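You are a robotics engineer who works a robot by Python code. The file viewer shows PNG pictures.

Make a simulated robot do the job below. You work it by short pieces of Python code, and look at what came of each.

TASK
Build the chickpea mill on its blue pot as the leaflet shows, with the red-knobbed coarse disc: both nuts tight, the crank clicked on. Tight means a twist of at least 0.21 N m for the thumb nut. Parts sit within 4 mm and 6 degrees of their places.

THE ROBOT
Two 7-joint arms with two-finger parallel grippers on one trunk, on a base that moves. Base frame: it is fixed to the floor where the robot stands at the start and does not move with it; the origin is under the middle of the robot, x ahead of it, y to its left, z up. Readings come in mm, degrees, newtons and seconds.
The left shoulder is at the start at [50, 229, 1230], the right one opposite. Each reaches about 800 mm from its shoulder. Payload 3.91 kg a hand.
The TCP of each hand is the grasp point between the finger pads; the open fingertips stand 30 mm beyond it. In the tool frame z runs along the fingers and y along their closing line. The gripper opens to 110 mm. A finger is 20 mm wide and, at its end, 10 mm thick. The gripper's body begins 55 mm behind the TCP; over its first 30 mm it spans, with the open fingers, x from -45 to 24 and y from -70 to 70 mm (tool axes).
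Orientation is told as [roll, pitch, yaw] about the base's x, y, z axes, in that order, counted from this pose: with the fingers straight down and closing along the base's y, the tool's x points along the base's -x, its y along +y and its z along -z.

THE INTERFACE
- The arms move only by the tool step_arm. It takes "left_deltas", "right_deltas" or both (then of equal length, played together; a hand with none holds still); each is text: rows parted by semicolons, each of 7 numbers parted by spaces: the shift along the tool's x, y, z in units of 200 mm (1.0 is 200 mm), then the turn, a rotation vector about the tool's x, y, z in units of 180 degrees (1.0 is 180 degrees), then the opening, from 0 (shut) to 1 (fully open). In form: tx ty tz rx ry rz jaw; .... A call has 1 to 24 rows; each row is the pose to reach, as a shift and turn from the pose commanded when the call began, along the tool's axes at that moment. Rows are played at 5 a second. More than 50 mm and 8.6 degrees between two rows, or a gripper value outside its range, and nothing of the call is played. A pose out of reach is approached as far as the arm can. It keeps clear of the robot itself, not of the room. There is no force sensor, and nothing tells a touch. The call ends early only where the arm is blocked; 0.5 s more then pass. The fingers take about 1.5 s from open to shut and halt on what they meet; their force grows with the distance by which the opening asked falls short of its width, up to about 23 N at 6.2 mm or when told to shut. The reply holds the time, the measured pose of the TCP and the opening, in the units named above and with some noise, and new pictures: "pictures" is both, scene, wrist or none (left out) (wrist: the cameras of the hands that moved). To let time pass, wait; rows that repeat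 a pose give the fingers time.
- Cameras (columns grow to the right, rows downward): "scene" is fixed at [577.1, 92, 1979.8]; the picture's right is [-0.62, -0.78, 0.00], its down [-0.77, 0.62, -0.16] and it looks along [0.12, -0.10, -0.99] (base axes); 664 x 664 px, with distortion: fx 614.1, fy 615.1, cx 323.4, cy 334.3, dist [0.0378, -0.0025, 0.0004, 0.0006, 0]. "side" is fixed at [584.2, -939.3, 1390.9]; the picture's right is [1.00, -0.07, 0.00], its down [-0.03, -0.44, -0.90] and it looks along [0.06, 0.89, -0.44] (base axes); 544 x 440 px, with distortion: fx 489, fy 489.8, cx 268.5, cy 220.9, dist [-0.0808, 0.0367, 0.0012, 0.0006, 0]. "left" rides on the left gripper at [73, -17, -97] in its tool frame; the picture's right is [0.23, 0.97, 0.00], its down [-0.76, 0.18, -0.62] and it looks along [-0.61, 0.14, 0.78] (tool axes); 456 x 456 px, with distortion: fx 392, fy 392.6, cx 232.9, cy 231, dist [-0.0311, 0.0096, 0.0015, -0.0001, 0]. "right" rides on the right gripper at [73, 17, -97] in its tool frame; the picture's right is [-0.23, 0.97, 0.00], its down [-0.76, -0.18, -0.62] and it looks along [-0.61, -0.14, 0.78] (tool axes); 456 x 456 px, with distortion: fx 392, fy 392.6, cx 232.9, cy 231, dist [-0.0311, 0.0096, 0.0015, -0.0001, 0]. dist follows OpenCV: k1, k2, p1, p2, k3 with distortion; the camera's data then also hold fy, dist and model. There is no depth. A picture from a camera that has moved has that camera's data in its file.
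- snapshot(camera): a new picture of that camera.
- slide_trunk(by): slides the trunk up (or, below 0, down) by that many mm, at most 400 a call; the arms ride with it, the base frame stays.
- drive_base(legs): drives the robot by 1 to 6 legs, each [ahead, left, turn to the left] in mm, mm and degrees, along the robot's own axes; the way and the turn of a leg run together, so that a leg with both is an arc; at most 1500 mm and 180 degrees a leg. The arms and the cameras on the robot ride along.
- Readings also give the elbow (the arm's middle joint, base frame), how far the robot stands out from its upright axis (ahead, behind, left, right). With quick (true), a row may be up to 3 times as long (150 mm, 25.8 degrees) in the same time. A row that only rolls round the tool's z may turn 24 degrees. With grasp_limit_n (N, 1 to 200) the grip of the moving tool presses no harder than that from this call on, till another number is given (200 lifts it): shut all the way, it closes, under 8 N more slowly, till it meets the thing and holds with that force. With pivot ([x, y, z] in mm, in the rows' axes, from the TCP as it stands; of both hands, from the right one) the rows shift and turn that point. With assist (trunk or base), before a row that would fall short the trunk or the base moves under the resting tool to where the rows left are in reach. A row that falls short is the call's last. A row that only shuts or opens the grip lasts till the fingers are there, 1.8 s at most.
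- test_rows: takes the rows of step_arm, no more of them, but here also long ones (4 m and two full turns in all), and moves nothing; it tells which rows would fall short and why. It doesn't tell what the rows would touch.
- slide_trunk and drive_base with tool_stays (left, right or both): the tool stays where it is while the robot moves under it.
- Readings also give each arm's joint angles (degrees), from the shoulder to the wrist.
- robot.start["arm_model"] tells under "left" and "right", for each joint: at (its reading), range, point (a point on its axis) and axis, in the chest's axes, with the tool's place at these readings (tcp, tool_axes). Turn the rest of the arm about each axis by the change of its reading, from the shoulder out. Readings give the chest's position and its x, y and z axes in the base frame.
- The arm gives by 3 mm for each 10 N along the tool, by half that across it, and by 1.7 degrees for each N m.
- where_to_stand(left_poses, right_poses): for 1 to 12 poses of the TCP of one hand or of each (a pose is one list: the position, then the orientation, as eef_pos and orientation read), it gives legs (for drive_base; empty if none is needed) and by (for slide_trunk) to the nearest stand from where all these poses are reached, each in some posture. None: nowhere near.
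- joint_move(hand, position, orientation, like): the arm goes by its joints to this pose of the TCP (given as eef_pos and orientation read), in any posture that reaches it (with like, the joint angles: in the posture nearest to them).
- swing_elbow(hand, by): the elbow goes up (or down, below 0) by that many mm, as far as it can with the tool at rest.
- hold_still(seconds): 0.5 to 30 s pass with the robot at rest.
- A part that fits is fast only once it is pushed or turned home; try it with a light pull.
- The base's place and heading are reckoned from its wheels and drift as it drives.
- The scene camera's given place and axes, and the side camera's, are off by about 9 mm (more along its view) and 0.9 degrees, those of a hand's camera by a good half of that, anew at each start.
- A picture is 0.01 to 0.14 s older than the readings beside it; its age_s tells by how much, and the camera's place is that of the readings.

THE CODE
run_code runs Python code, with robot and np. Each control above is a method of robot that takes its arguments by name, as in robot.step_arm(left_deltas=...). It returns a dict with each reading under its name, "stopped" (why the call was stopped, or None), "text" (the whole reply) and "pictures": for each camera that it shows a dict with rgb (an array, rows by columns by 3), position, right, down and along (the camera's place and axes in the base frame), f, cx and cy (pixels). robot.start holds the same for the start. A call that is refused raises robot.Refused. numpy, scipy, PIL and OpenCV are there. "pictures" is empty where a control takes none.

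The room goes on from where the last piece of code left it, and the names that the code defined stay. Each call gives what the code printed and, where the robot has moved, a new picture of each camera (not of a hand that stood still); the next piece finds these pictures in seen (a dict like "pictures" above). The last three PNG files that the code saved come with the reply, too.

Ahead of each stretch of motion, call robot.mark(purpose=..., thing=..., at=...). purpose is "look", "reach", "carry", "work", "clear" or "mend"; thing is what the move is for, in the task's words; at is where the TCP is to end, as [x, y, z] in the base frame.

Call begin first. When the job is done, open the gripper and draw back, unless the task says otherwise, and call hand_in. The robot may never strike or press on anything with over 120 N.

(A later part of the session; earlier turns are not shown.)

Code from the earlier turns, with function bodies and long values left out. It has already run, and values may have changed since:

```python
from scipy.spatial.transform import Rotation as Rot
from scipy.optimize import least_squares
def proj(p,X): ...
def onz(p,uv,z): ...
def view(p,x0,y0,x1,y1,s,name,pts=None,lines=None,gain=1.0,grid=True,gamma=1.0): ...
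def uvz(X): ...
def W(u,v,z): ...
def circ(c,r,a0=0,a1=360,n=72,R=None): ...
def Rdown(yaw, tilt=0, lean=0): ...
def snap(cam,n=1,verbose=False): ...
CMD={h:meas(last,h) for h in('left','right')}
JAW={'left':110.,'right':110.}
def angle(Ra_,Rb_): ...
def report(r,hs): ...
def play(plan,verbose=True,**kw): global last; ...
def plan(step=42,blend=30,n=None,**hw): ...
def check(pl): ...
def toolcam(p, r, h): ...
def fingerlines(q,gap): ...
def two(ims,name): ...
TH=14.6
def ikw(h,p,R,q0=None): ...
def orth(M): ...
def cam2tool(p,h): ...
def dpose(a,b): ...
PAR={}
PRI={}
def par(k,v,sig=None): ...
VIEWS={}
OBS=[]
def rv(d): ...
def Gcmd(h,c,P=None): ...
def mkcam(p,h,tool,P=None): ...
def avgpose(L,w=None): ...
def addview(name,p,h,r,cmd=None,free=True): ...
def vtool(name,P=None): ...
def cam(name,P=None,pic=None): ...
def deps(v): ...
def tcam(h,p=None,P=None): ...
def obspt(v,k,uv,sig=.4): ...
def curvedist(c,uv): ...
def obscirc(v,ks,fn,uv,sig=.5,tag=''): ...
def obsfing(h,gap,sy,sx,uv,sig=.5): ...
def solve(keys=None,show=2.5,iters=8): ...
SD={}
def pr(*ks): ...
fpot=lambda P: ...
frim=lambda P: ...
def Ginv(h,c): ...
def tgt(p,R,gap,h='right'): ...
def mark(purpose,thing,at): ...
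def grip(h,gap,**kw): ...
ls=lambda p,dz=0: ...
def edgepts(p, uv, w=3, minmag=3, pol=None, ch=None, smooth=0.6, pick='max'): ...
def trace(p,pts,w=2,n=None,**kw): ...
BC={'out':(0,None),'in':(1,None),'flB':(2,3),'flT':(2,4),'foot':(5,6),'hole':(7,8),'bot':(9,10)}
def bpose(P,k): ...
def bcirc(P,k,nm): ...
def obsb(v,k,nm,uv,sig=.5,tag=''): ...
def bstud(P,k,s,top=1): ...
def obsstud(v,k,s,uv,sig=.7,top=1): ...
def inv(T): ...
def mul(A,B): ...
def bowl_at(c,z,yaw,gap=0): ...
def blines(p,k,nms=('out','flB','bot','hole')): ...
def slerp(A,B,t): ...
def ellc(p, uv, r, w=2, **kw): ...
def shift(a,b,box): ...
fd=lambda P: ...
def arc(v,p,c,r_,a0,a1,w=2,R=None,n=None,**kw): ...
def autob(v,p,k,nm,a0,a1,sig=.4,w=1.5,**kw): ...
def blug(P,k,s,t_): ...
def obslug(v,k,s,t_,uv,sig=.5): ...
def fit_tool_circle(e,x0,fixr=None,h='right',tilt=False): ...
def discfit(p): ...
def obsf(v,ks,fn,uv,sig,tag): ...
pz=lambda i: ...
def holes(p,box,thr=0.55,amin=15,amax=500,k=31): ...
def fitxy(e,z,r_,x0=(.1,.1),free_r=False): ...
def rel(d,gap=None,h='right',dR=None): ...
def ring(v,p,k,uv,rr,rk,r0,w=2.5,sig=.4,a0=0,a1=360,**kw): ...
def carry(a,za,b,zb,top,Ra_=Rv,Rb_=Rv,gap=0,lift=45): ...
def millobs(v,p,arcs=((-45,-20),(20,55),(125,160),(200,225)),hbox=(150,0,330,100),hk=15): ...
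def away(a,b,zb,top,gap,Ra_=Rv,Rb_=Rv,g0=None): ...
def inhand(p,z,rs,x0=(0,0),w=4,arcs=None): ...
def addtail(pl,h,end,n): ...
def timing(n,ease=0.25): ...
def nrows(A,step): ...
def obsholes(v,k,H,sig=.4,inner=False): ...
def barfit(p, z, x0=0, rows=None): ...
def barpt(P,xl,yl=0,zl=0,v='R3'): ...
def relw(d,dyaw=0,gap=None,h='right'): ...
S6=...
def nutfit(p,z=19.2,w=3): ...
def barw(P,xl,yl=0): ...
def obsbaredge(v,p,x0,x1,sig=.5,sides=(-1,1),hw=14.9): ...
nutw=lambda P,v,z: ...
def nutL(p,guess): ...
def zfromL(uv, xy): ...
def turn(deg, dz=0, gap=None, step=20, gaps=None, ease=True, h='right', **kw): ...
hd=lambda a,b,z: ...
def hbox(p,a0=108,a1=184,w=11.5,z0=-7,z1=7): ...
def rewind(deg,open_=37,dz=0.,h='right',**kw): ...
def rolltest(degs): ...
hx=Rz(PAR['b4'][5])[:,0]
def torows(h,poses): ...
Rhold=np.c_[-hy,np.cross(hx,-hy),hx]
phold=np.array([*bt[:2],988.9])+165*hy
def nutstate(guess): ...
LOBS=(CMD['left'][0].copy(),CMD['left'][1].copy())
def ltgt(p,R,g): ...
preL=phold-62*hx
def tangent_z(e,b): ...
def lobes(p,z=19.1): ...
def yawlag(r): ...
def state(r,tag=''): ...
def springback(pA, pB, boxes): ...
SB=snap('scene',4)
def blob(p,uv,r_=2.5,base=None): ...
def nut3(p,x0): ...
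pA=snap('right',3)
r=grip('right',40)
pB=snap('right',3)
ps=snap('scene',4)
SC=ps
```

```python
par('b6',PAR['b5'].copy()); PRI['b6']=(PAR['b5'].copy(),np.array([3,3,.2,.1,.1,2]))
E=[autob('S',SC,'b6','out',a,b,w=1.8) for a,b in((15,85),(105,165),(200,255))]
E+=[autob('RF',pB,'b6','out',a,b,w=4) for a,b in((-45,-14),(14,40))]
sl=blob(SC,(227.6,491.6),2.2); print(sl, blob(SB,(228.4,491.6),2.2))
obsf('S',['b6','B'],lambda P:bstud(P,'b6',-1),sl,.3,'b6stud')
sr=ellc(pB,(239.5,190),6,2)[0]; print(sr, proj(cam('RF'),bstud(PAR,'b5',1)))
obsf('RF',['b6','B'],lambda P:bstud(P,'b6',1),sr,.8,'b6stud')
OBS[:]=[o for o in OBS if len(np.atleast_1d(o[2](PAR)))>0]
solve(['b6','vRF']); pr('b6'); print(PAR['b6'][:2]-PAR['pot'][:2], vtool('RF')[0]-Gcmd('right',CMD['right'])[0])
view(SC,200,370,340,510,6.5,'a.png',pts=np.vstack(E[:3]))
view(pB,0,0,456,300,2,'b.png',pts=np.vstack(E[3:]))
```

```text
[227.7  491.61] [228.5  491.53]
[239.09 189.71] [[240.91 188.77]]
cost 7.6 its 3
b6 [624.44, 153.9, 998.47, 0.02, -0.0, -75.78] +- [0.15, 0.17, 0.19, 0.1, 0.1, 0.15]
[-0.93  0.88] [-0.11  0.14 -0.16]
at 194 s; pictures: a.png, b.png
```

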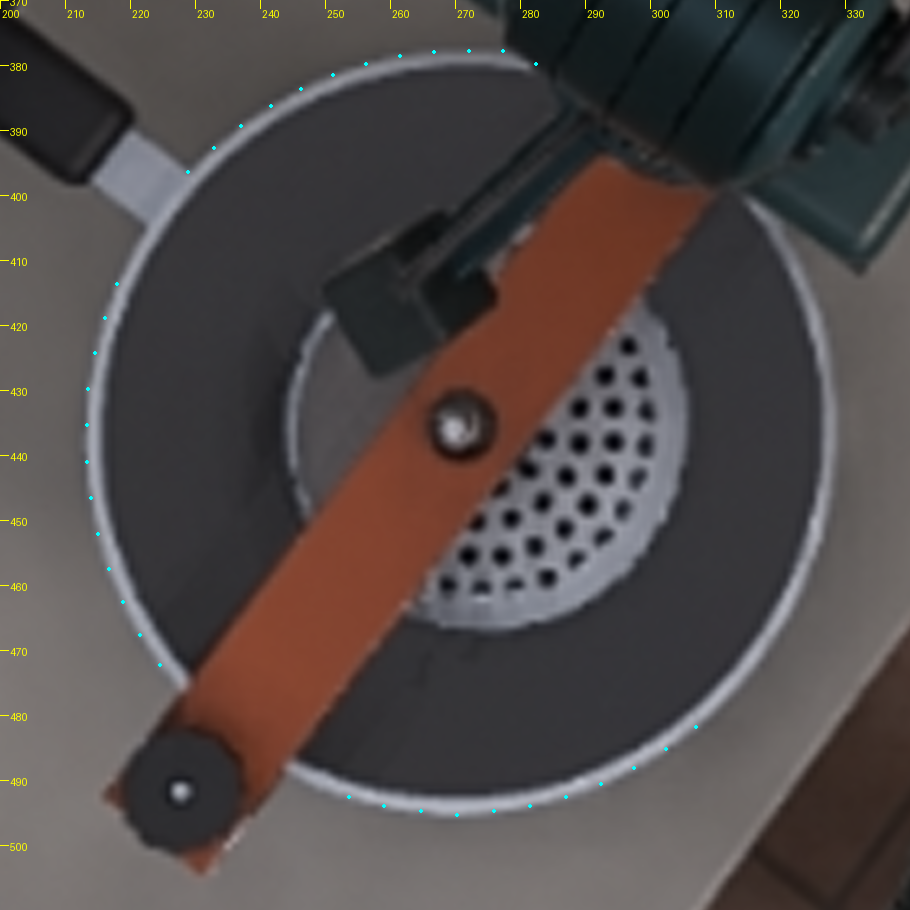

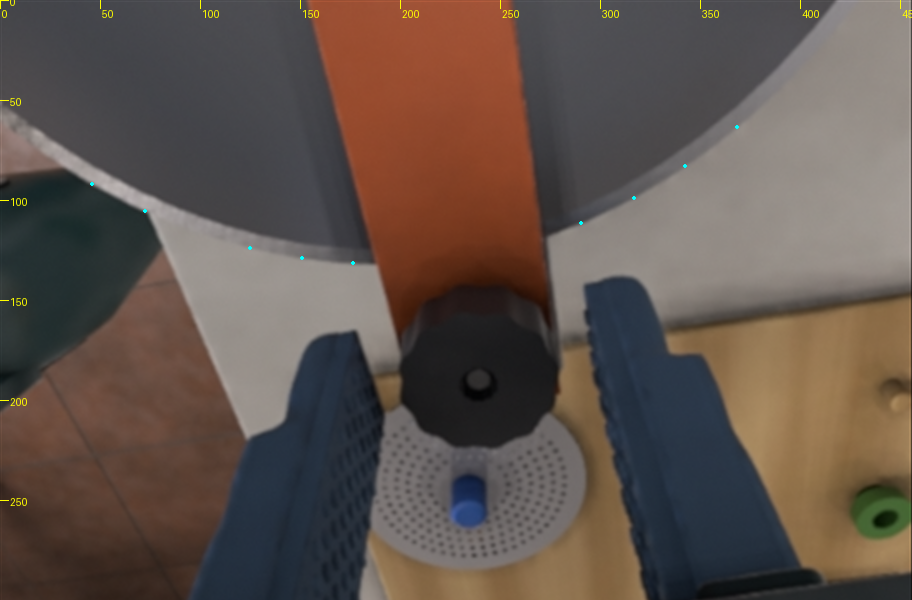

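```python
Rw_=Rdown(TH-90); g=PAR['green'].copy()
print('leaflet corner',onz(cam('S'),[(233,285)],860), uvz(onz(cam('S'),[(233,285)],860)), uvz(g))
print('cam at grasp',uvz(np.r_[g[:2],905]+Rw_@np.array([73,17,-97])))
pR=Gcmd('right',CMD['right'])[0]
wr=[tgt(np.r_[pR[:2],1072],Rw_,40),tgt(np.r_[pR[:2]+.45*(g[:2]-pR[:2]),1058],Rw_,42),tgt(np.r_[pR[:2]+.95*(g[:2]-pR[:2]),975],Rw_,45),tgt(np.r_[g[:2],938],Rw_,45)]
Rl=Gcmd('left',LOBS)[1]
wl=[(CMD['left'][0],CMD['left'][1],50),ltgt(preL,Rhold,60),ltgt(W(803,165,998),Rhold,70),ltgt(W(730,236,1050),slerp(Rhold,Rl,.5),90),(*LOBS,110)]
print(uvz(preL),uvz(phold),uvz(Gcmd('left',LOBS)[0]))
pl=plan(right=wr,left=wl,blend=25)
print(len(pl['left'])); 
for h in pl:
    P=[(CMD[h][0],CMD[h][1],JAW[h])]+pl[h]
    print(h,max(angle(a[1],b[1]) for a,b in zip(P[:-1],P[1:])),max(np.linalg.norm(a[0]-b[0]) for a,b in zip(P[:-1],P[1:])))
    for p_ in P: print('  ',uvz(p_[0]).round(0),round(p_[2]),round(angle(p_[1],P[0][1])))
check(pl); print(ikw('right',np.r_[g[:2],905],Rw_))
```

```text
leaflet corner [892.58  47.23 860.  ] [ 875.67 -179.29  860.  ] [ 793.3  -301.45  882.8 ]
cam at grasp [ 810.3  -228.45 1002.  ]
[808.65  53.08 988.9 ] [808.59  -8.92 988.9 ] [ 643.24  238.8  1081.66]
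26
right 0.5989211054629188 16.749278095218763
   [ 643. -112. 1041.] 40 0
   [ 643. -112. 1045.] 40 0
   [ 643. -112. 1051.] 40 1
   [ 643. -113. 1060.] 40 1
   [ 646. -117. 1068.] 40 2
   [ 655. -127. 1069.] 40 2
   [ 665. -140. 1067.] 41 2
   [ 675. -153. 1065.] 41 2
   [ 686. -166. 1063.] 41 2
   [ 696. -179. 1061.] 42 2
   [ 706. -192. 1058.] 42 2
   [ 716. -203. 1052.] 42 2
   [ 724. -214. 1043.] 43 2
   [ 733. -225. 1033.] 43 2
   [ 742. -236. 1024.] 43 2
   [ 750. -247. 1014.] 44 2
   [ 759. -257. 1005.] 44 2
   [ 767. -268.  995.] 44 2
   [ 775. -278.  987.] 45 2
   [ 782. -286.  978.] 45 2
   [ 786. -292.  969.] 45 2
   [ 789. -295.  961.] 45 2
   [ 791. -297.  953.] 45 2
   [ 792. -299.  946.] 45 2
   [ 793. -300.  942.] 45 2
   [ 793. -301.  939.] 45 2
   [ 794. -301.  938.] 45 2
left 7.200669394115225 39.584899355074256
   [808.   1. 990.] 0 0
   [808.   2. 990.] 17 0
   [808.   5. 990.] 42 0
   [808.  25. 989.] 55 0
   [808.  56. 989.] 60 0
   [806.  94. 992.] 64 0
   [804. 134. 996.] 67 0
   [ 801.  166. 1000.] 71 2
   [ 791.  177. 1007.] 73 9
   [ 781.  187. 1014.] 76 16
   [ 771.  196. 1021.] 79 23
   [ 761.  206. 1028.] 81 30
   [ 751.  216. 1035.] 84 37
   [ 741.  225. 1042.] 87 45
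   [ 731.  234. 1049.] 90 52
   [ 720.  237. 1054.] 92 59
   [ 708.  237. 1058.] 95 66
   [ 696.  237. 1063.] 98 73
   [ 685.  238. 1067.] 100 80
   [ 676.  238. 1070.] 103 86
   [ 667.  238. 1073.] 104 91
   [ 660.  238. 1076.] 106 95
   [ 654.  239. 1078.] 107 99
   [ 649.  239. 1080.] 109 102
   [ 646.  239. 1081.] 109 104
   [ 644.  239. 1082.] 110 105
   [ 643.  239. 1082.] 110 106
26 rows: every row is in reach
(array([ 77.,  46., -96.,  88., -99.,  75., -44.]), np.float64(0.0), np.float64(0.0), array([ 685., -334., 1177.]))
at 194 s; pictures: scene, side
```

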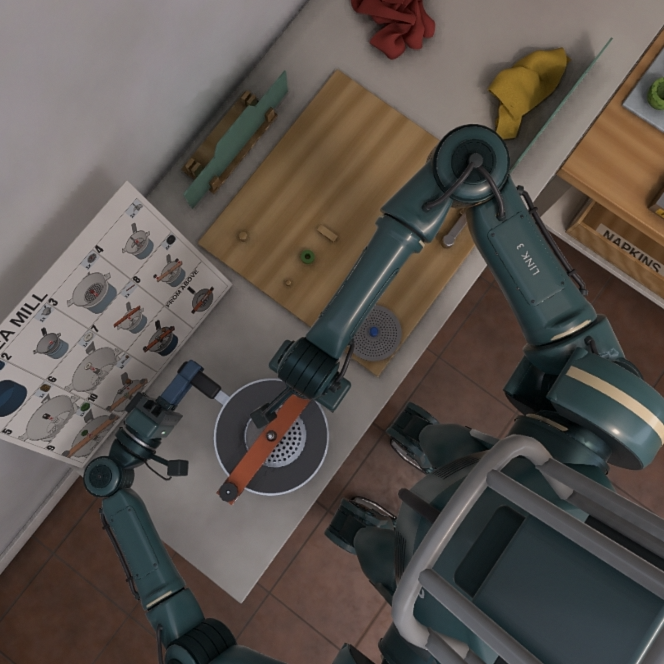

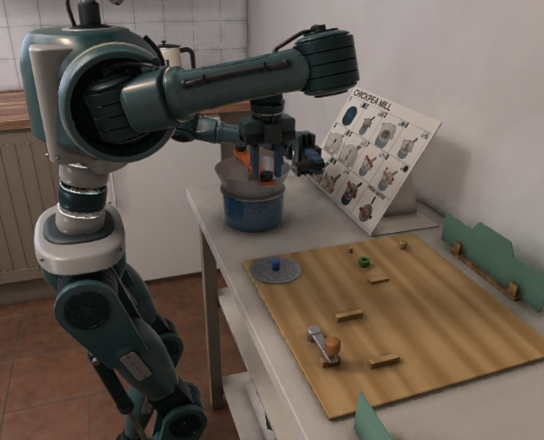

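```python
mark('clear','bowl handle',Gcmd('left',CMD['left'])[0])
r=grip('left',45)
assert r['left_finger_gap']>35
pl=plan(right=wr,left=wl[1:],blend=25,n=24)
for h in pl:
    P=[(CMD[h][0],CMD[h][1],JAW[h])]+pl[h]
    a_,d_=max(angle(a[1],b[1]) for a,b in zip(P[:-1],P[1:])),max(np.linalg.norm(a[0]-b[0]) for a,b in zip(P[:-1],P[1:])); print(h,a_,d_); assert a_<8.5 and d_<49
mark('reach','green bush',np.r_[g[:2],938])
r=play(pl)
pG=snap('right',3); addview('RG',pG,'right',r); pL=snap('left',4); addview('LG',pL,'left',r); SG=snap('scene',4); DG=snap('side',4)
view(pG,100,40,380,320,3,'a.png',lines=[proj(cam('RG'),circ(g,12.5)),proj(cam('RG'),circ(g,5.5))])
view(pL,0,0,456,456,2,'b.png'); view(SG,245,410,295,460,18,'c.png')
```

```text
left pos [781.7 205.1 988.8] ori [-90.0, 0.0, 14.3] gap 44.8 meas-cmd [-0.1  -0.01 -0.81] [-0.09, -0.05, -0.21] q [44, 26, -51, 64, 141, -67, -6]
 t 194.6 chest [296.0, 5.0, 1227.0] stopped None
right 0.6615374611486391 18.145051269820225
left 7.548111018885831 41.28952216071046
right pos [843.6 -91.1 938.2] ori [0.4, -0.1, -75.0] gap 45.0 meas-cmd [-0.29  0.27  0.29] [0.06, -0.4, 0.38] q [92, 46, -112, 91, -89, 70, -43]
left pos [ 563.5  392.9 1081.2] ori [0.2, -34.9, -83.7] gap 108.7 meas-cmd [ 1.51 -0.46 -0.8 ] [0.12, -0.15, -0.19] q [40, 74, -31, 111, 115, -91, -67]
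 t 199.9 chest [296.7, 6.4, 1229.7] stopped None
at 200 s; pictures: scene, right, left, side, a.png, b.png, c.png
```

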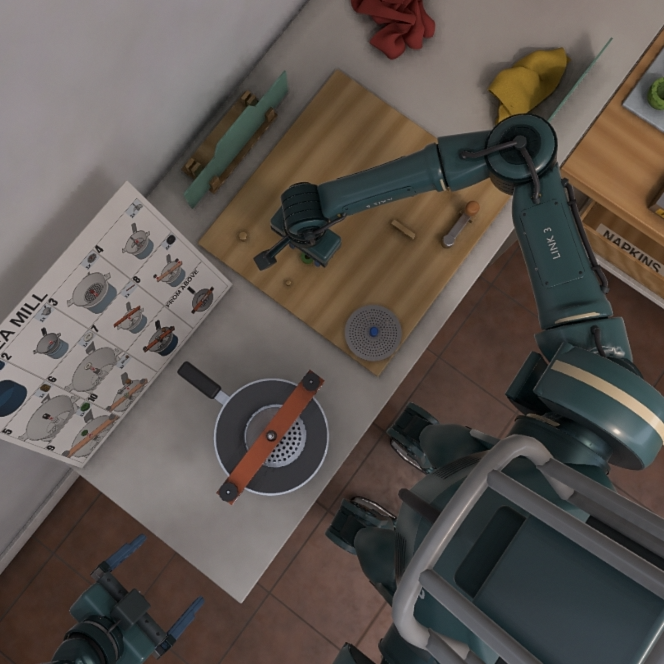

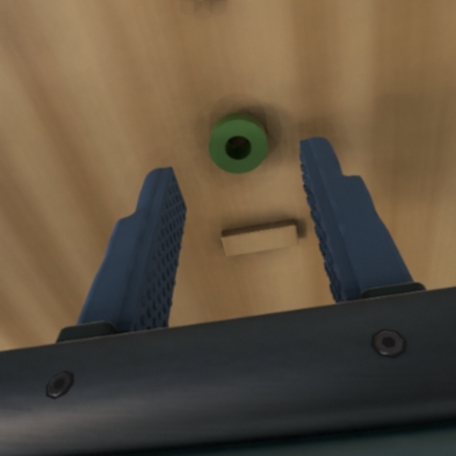

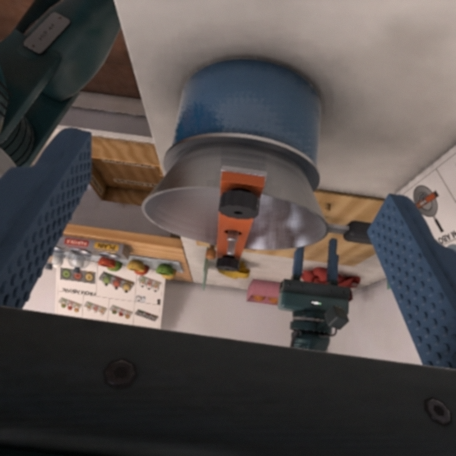

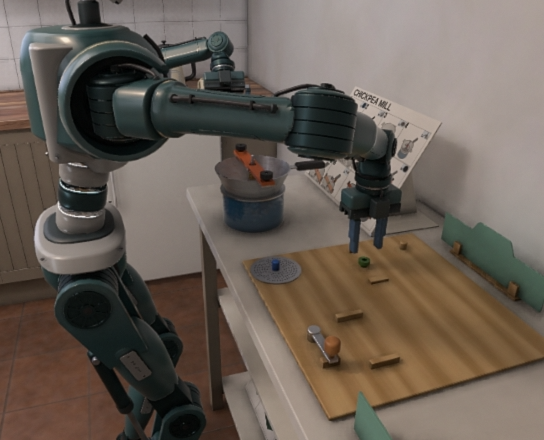

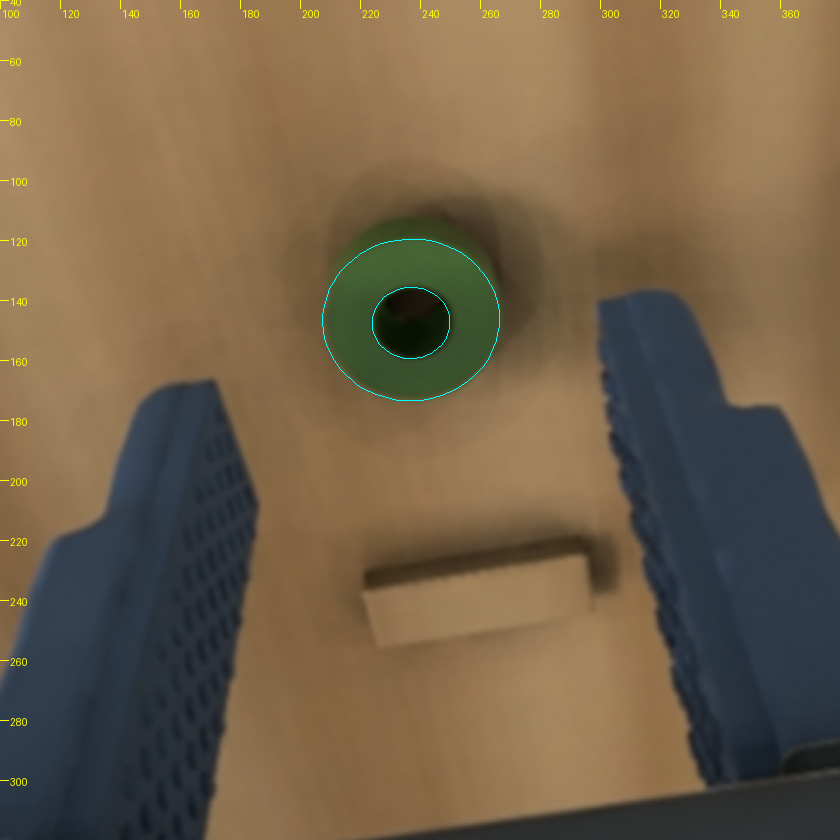

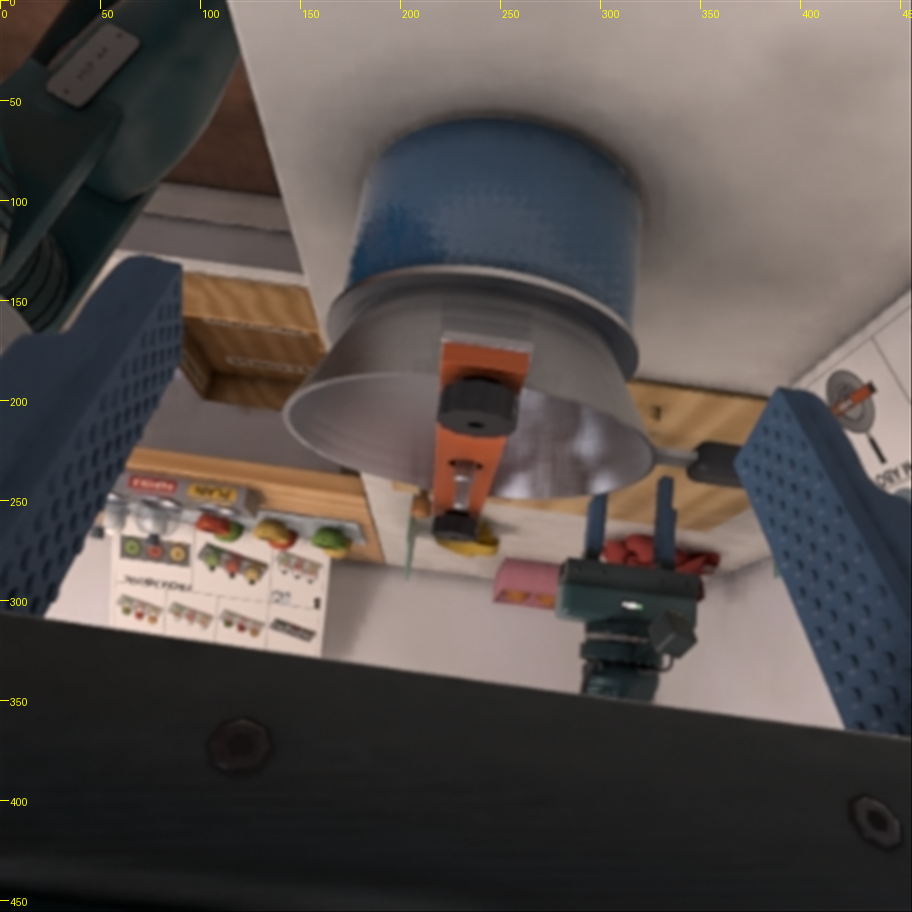

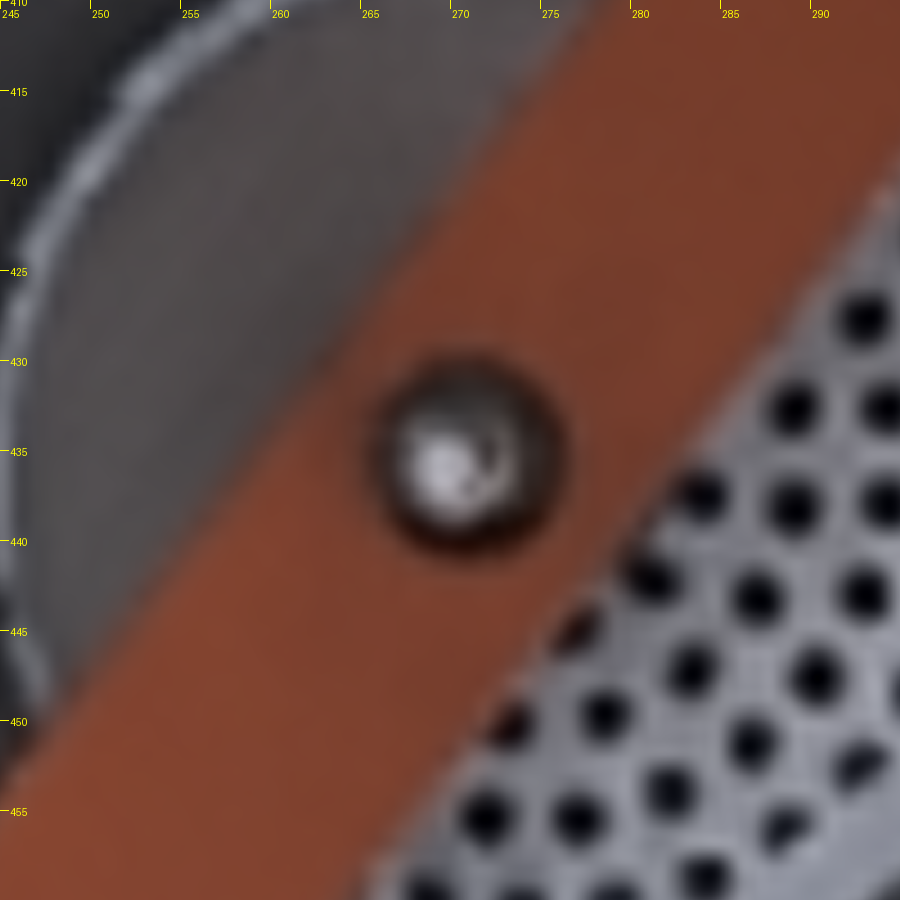

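```python
x,res,e=inhand(pG,55,[5.5,12.5],w=3,arcs=[[(0,360)],[(95,265)]]); print('bush in tool',x,res)
# bowl pose again, free of both hands
par('b7',PAR['b6'].copy()); PRI['b7']=(PAR['b6'].copy(),np.array([2,2,.2,.1,.1,1]))
E=[autob('S',SG,'b7','out',a,b,w=1.8) for a,b in((15,80),(100,165),(195,255),(280,345))]
for s_ in(-1,1):
    u0=proj(cam('S'),bstud(PAR,'b7',s_))[0]; u1=blob(SG,u0,2.2); print(u0,u1); obsf('S',['b7','B'],lambda P,s_=s_:bstud(P,'b7',s_),u1,.3,'b7stud%d'%s_)
EL=[autob('LG',pL,'b7','out',a,b,w=2.5) for a,b in((20,80),(100,165),(195,255),(280,340))]
OBS[:]=[o for o in OBS if len(np.atleast_1d(o[2](PAR)))>0]
solve(['b7','vLG']); pr('b7'); print(PAR['b7'][:2]-PAR['pot'][:2])
hc,sz=ellc(SG,(270.9,435.4),5.3,1.3,ch=[1,0,-1]); print('hole',hc,sz,onz(cam('S'),[hc],1007))
tp=blob(SG,(269.7,435.8),2.0); print('tip',tp,onz(cam('S'),[tp],1028.6), 'old',proj(cam('S'),PAR['tip']),blob(S6,(270.2,435.5),2.0))
c0=PAR['b7'][:2]
view(pL,205,210,260,275,14,'a.png',lines=[proj(cam('LG'),circ([*c0,z],r_)) for z,r_ in((1007,8.5),(1014.5,5),(1028.6,3.5))],gain=1.3)
view(pL,205,210,260,275,14,'b.png',gain=1.3)
view(pL,120,130,350,290,4,'c.png',pts=np.vstack(EL))
```

```text
bush in tool [-0.81 -0.46 55.58] 0.29284230239578485
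[227.85 491.62] [227.7  491.61]
[310.67 381.36] [310.62 381.4 ]
cost 54.6 its 6
  big LG:b7:out20 4.5
  big LG:b7:out280 4.6
b7 [624.42, 153.82, 998.57, 0.11, 0.05, -75.82] +- [0.13, 0.14, 0.18, 0.07, 0.07, 0.18]
[-0.95  0.79]
hole [271.05 435.45] (10.6, 10.9) [ 624.08  153.28 1007.  ]
tip [269.65 436.03] [ 623.76  154.07 1028.6 ] old [[269.29 435.46]] [269.66 435.69]
at 200 s; pictures: a.png, b.png, c.png
```

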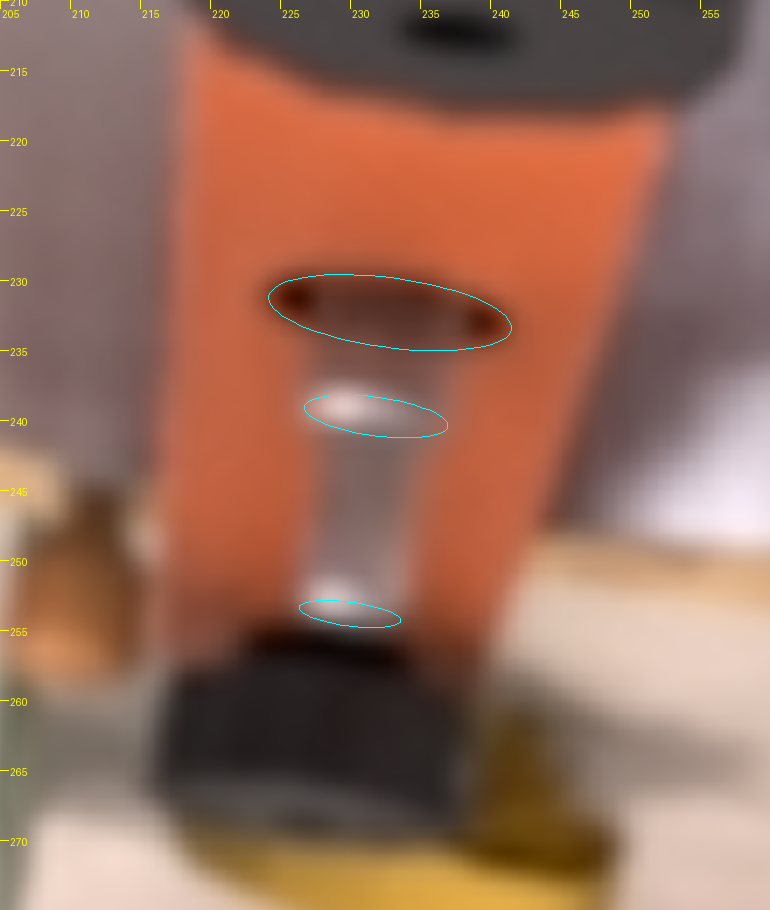

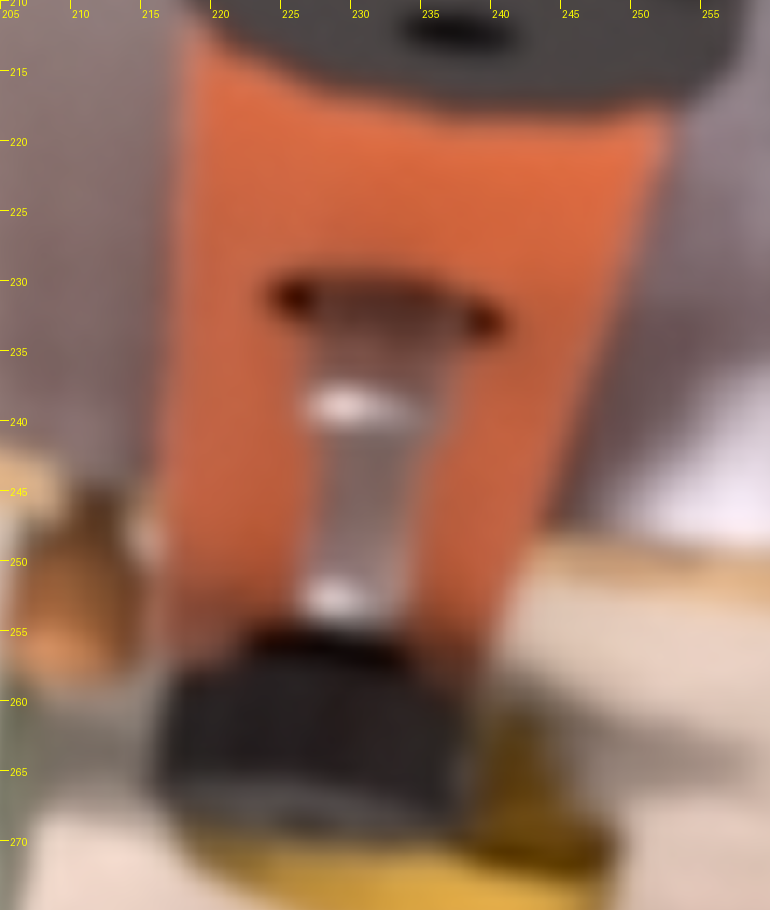

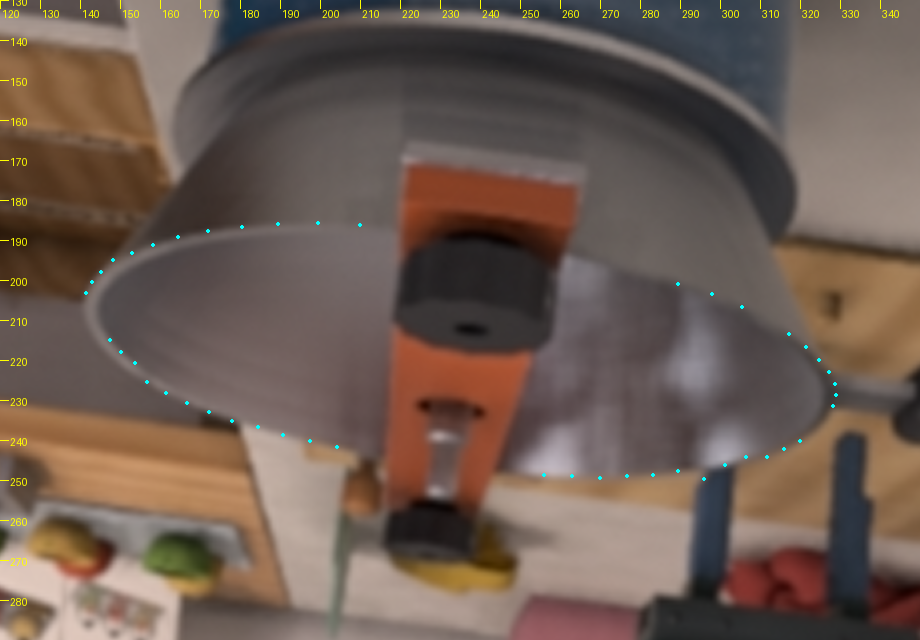

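```python
w_=rel([x[0],x[1],x[2]-23.0],gap=38)
mark('reach','green bush',Gcmd('right',w_[:2])[0])
pl=plan(right=[w_],n=5); pl['right'].append((w_[0],w_[1],0))
r=play(pl,grasp_limit_n=16)
pH=snap('right',3); addview('RH',pH,'right',r)
xb,res,e=inhand(pH,23,[5.5,12.5],w=3,arcs=[[(0,360)],[(125,235)]]); print('bush in tool',xb,res)
view(pH,150,100,330,280,5,'a.png',pts=e,gain=1.3)
```

```text
right pos [843.9 -93.2 905.3] ori [0.2, 0.1, -75.2] gap 24.6 meas-cmd [ 0.25 -0.9  -0.03] [0.2, -0.15, 0.18] q [88, 45, -113, 89, -91, 66, -43]
 t 202.1 chest [296.7, 6.4, 1229.7] stopped None
bush in tool [ 1.    0.03 22.11] 0.16035798758779762
at 202 s; pictures: scene, right, side, a.png
```

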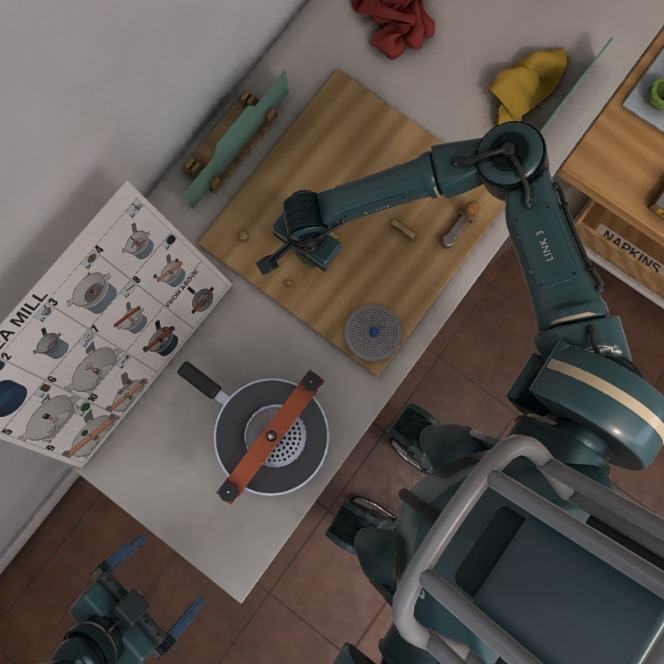

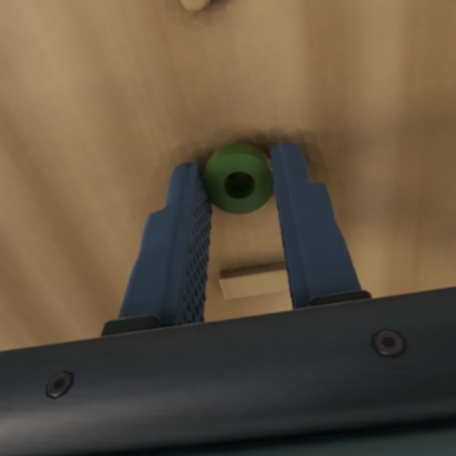

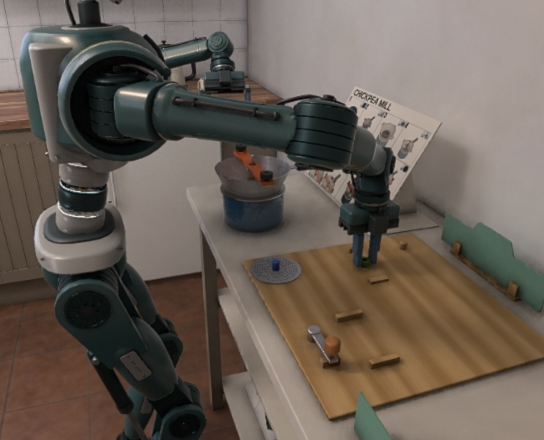

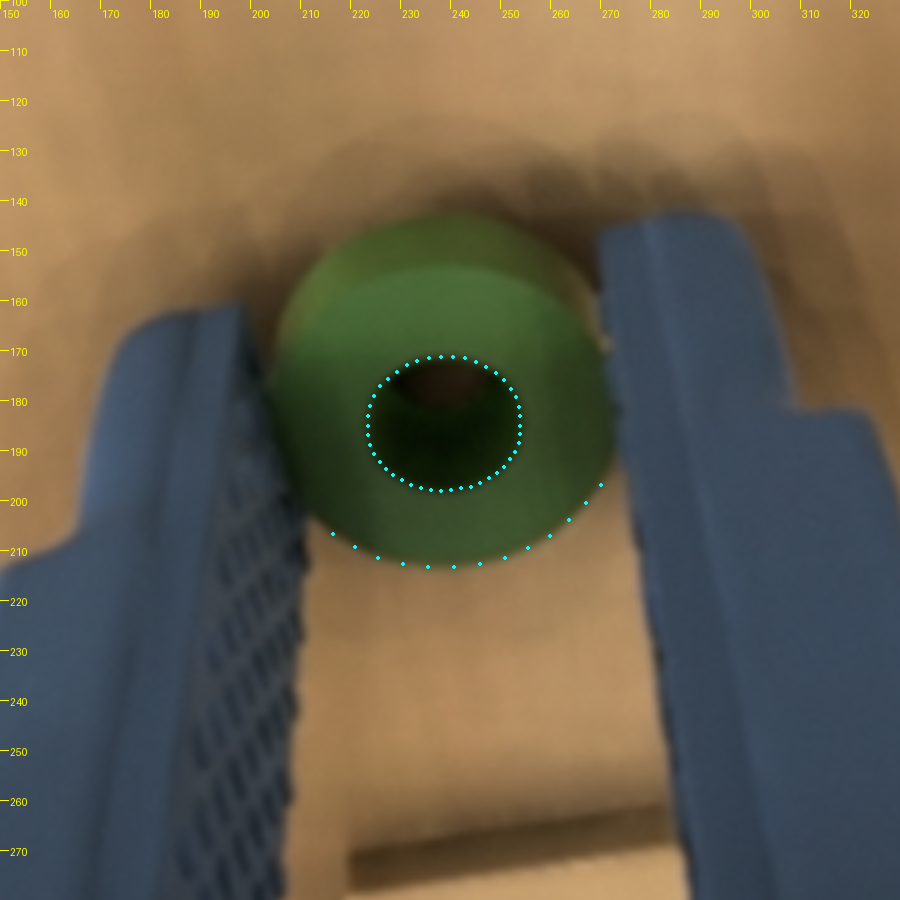

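```python
pR=Gcmd('right',CMD['right'])[0]; c0=np.array([624.3,153.7]); b_=c0-(Rw_@np.array([.8,0,0]))[:2]
wps=carry(pR,pR[2],b_,1092,1100,Rw_,Rw_,gap=0,lift=40)
pl=plan(right=wps,blend=25); check(pl)
mark('carry','green bush',np.r_[b_,1092])
r=play(pl)
pI=snap('right',4); addview('RI',pI,'right',r); pL=snap('left',4); DI=snap('side',4)
xb,res,e=inhand(pI,22.3,[5.5,12.5],x0=(1,0),w=3,arcs=[[(0,360)],[(125,235)]]); print('bush in tool',xb,res)
view(pI,170,70,310,230,6,'a.png',gain=1.3,lines=[proj(cam('RI'),circ([*c0,z],r_)) for z,r_ in((1007,8.5),(1014.5,5),(1028.6,3.5))])
view(pI,200,80,280,160,11,'b.png',gain=1.3)
view(pL,195,215,265,320,9,'c.png',gain=1.3)
```

```text
15 rows: every row is in reach
right pos [ 624.2  152.4 1091.2] ori [0.2, 0.1, -75.2] gap 24.3 meas-cmd [-0.38 -0.95 -0.43] [0.2, -0.15, 0.18] q [108, 8, -98, 103, -74, 81, 4]
 t 205.4 chest [296.7, 6.4, 1229.5] stopped None
bush in tool [ 1.02 -0.04 22.22] 0.4355676963351731
at 205 s; pictures: scene, right, side, a.png, b.png, c.png
```

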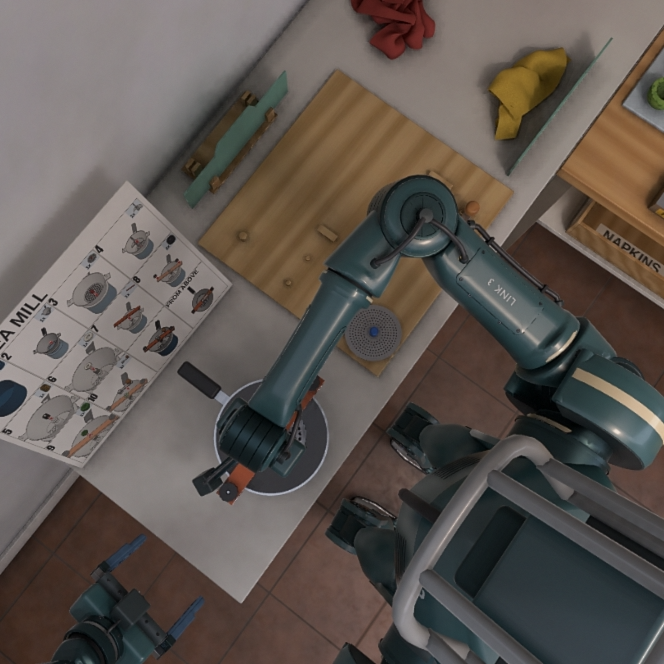

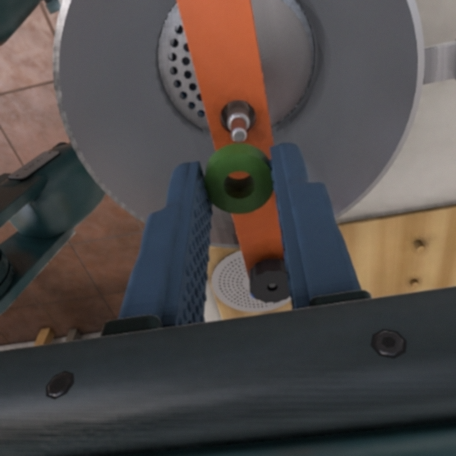

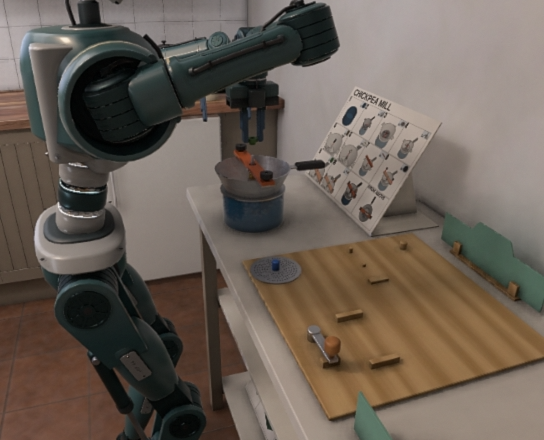

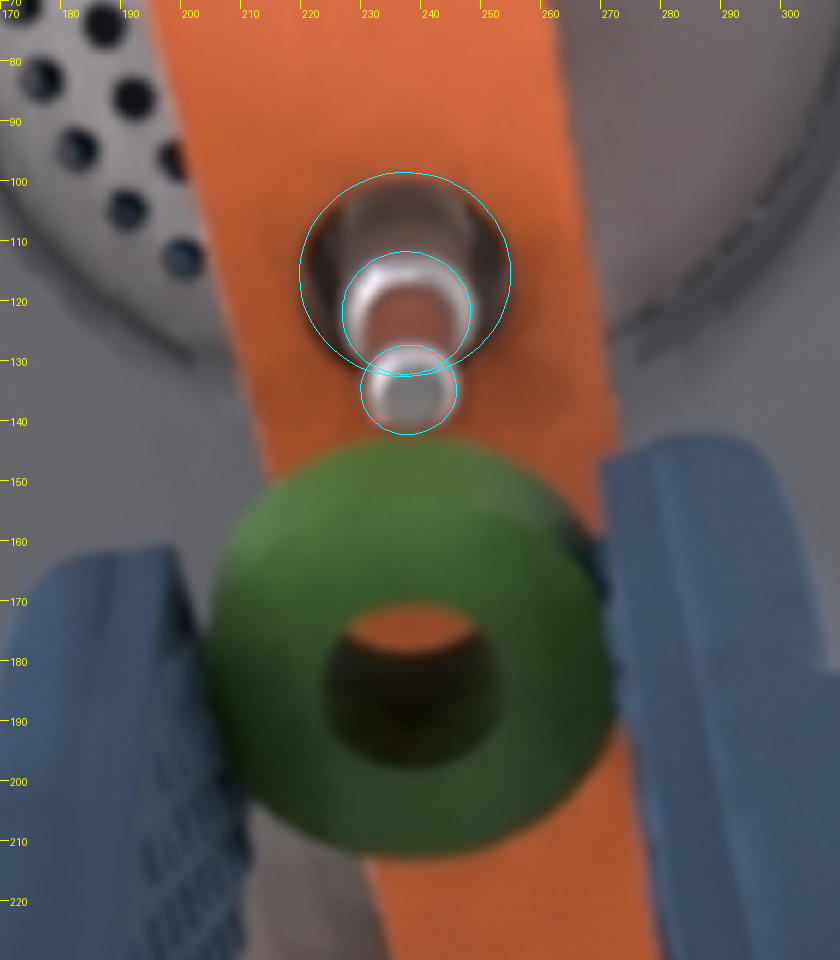

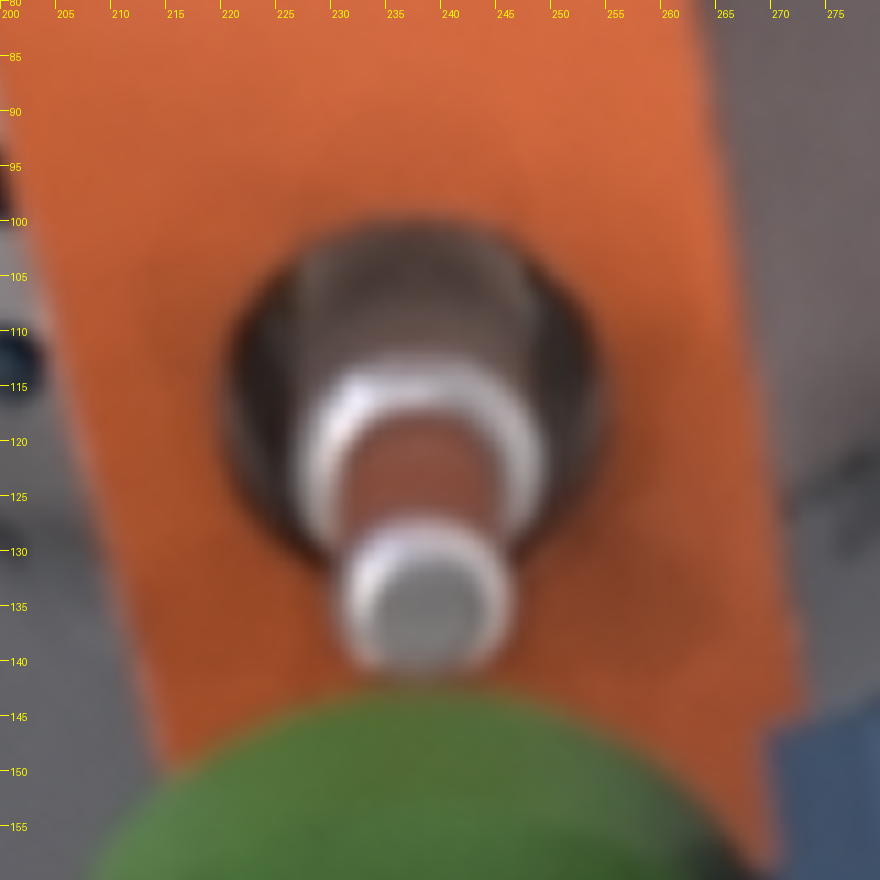

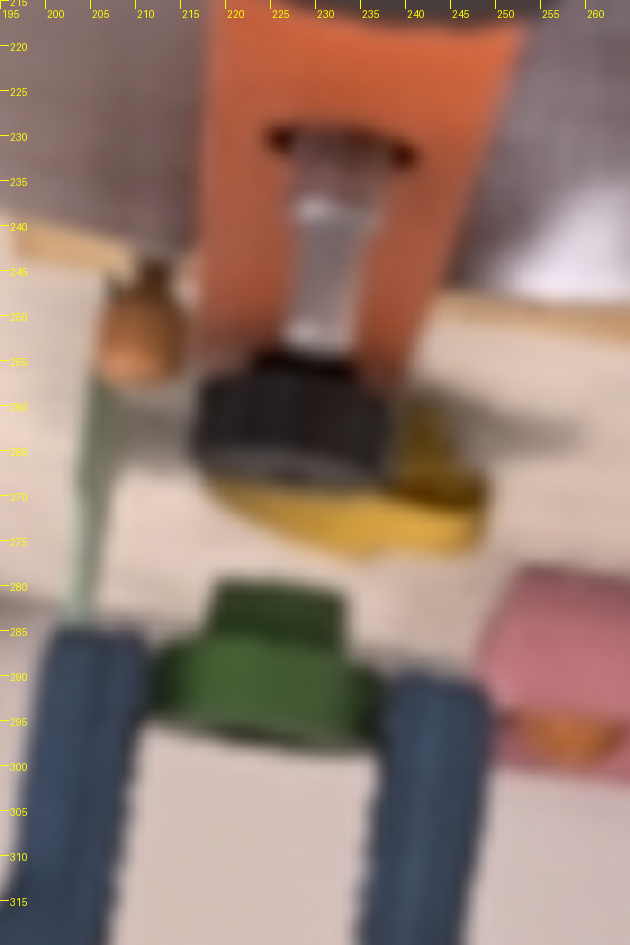

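```python
E=[autob('RI',pI,'b7','out',a,b,w=3) for a,b in((-110,-45),(45,110))]+[autob('RI',pI,'b7','in',a,b,w=2) for a,b in((-110,-45),(45,110))]
par('d3',PAR['d2'].copy()+np.r_[PAR['b7'][:2]-PAR['b5'][:2],0,PAR['b7'][5]-PAR['b5'][5]]); PRI['d3']=(PAR['d3'].copy(),np.array([.5,.5,.15,1]))
H=holes(pI,(160,15,215,125),amin=10,amax=120,k=17); Hh=obsholes('RI','d3',H); print(len(H),len(Hh))
Hs=holes(SG,(255,415,305,465),amin=3,amax=30,k=9); Hsh=obsholes('S','d3',Hs,sig=.25); print(len(Hs),len(Hsh))
OBS[:]=[o for o in OBS if len(np.atleast_1d(o[2](PAR)))>0 and not o[0] in('LG:b7:out20','LG:b7:out280')]
solve(['b7','vRI','d3','vLG']); pr('b7','d3'); print('view-cmd',vtool('RI')[0]-Gcmd('right',CMD['right'])[0], np.degrees(Rot.from_matrix(vtool('RI')[1]@Rw_.T).as_rotvec()))
cI=cam('RI')
def fitw(c,e,z,r_,x0):
    f=lambda x:curvedist(proj(c,circ([x[0],x[1],z],r_,n=721)),e)
    s=least_squares(f,x0,loss='soft_l1',f_scale=.5,jac=lambda x:np.array([(f(x+d)-f(x-d))/.02 for d in np.eye(2)*.01]).T); return s.x,round(float(np.sqrt(np.mean(s.fun**2))),2)
out={}; EE=[]
for nm,z,r_,a0,a1,w in(('hole',1007,8.5,-30,235,2.5),('sh',1014.5,5,0,205,1.6),('tip',1028.6,3.5,-20,225,1.6)):
    e=edgepts(pI,proj(cI,circ([*c0,z],r_,a0,a1,30)),w,ch=[1,0,-1] if nm=='hole' else [.1,.45,.45]); EE.append(e)
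    out[nm]=fitw(cI,e,z,r_,c0); print(nm,out[nm])
bw=lambda z:mul(vtool('RI'),(np.r_[xb[:2],z],np.eye(3)))[0]
print('bush top',bw(xb[2]),'bottom',bw(xb[2]+16))
for nm in out: print(nm,'- bush (u,v)',uvz(np.r_[out[nm][0],0]-np.r_[bw(38)[:2],0])[:2])
view(pI,200,80,280,160,11,'a.png',gain=1.3,pts=np.vstack(EE))
view(pI,30,0,456,260,2.2,'b.png',pts=np.vstack(E+[Hh]))
cL=cam('LG'); dL=np.array(shift(VIEWS['LG']['p'],pL,(140,120,330,245))[0]); print(dL)
ln=[proj(cL,circ(bw(z),r_))+dL for z,r_ in((xb[2],12.5),(xb[2]+9,12.5),(xb[2]+16,8))]+[proj(cL,circ([*out['hole'][0],z],r_))+dL for z,r_ in((1007,8.5),(1014.5,5),(1028.6,3.5))]
view(pL,195,215,265,320,9,'c.png',gain=1.3,lines=ln)
```

```text
13 11
28 28
cost 53.2 its 4
  big RI:b7:in-110 [ 0.6 -3.2  0.3  0.2  0.4  0.1]
b7 [624.46, 153.84, 998.42, 0.07, -0.03, -75.83] +- [0.1, 0.09, 0.12, 0.09, 0.08, 0.09]
d3 [624.51, 154.2, 915.07, -0.37] +- [0.12, 0.16, 0.15, 0.24]
view-cmd [-0.27  0.18  0.8 ] [ 0.12 -0.14  0.11]
hole (array([624.31, 153.72]), 0.26)
sh (array([624.57, 153.94]), 0.48)
tip (array([624.59, 154.19]), 0.25)
bush top [ 623.99  154.13 1070.58] bottom [ 624.03  154.16 1054.58]
hole - bush (u,v) [ 0.16 -0.49]
sh - bush (u,v) [ 0.47 -0.35]
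tip - bush (u,v) [ 0.55 -0.11]
[ 0.32 -0.79]
at 205 s; pictures: a.png, b.png, c.png
```

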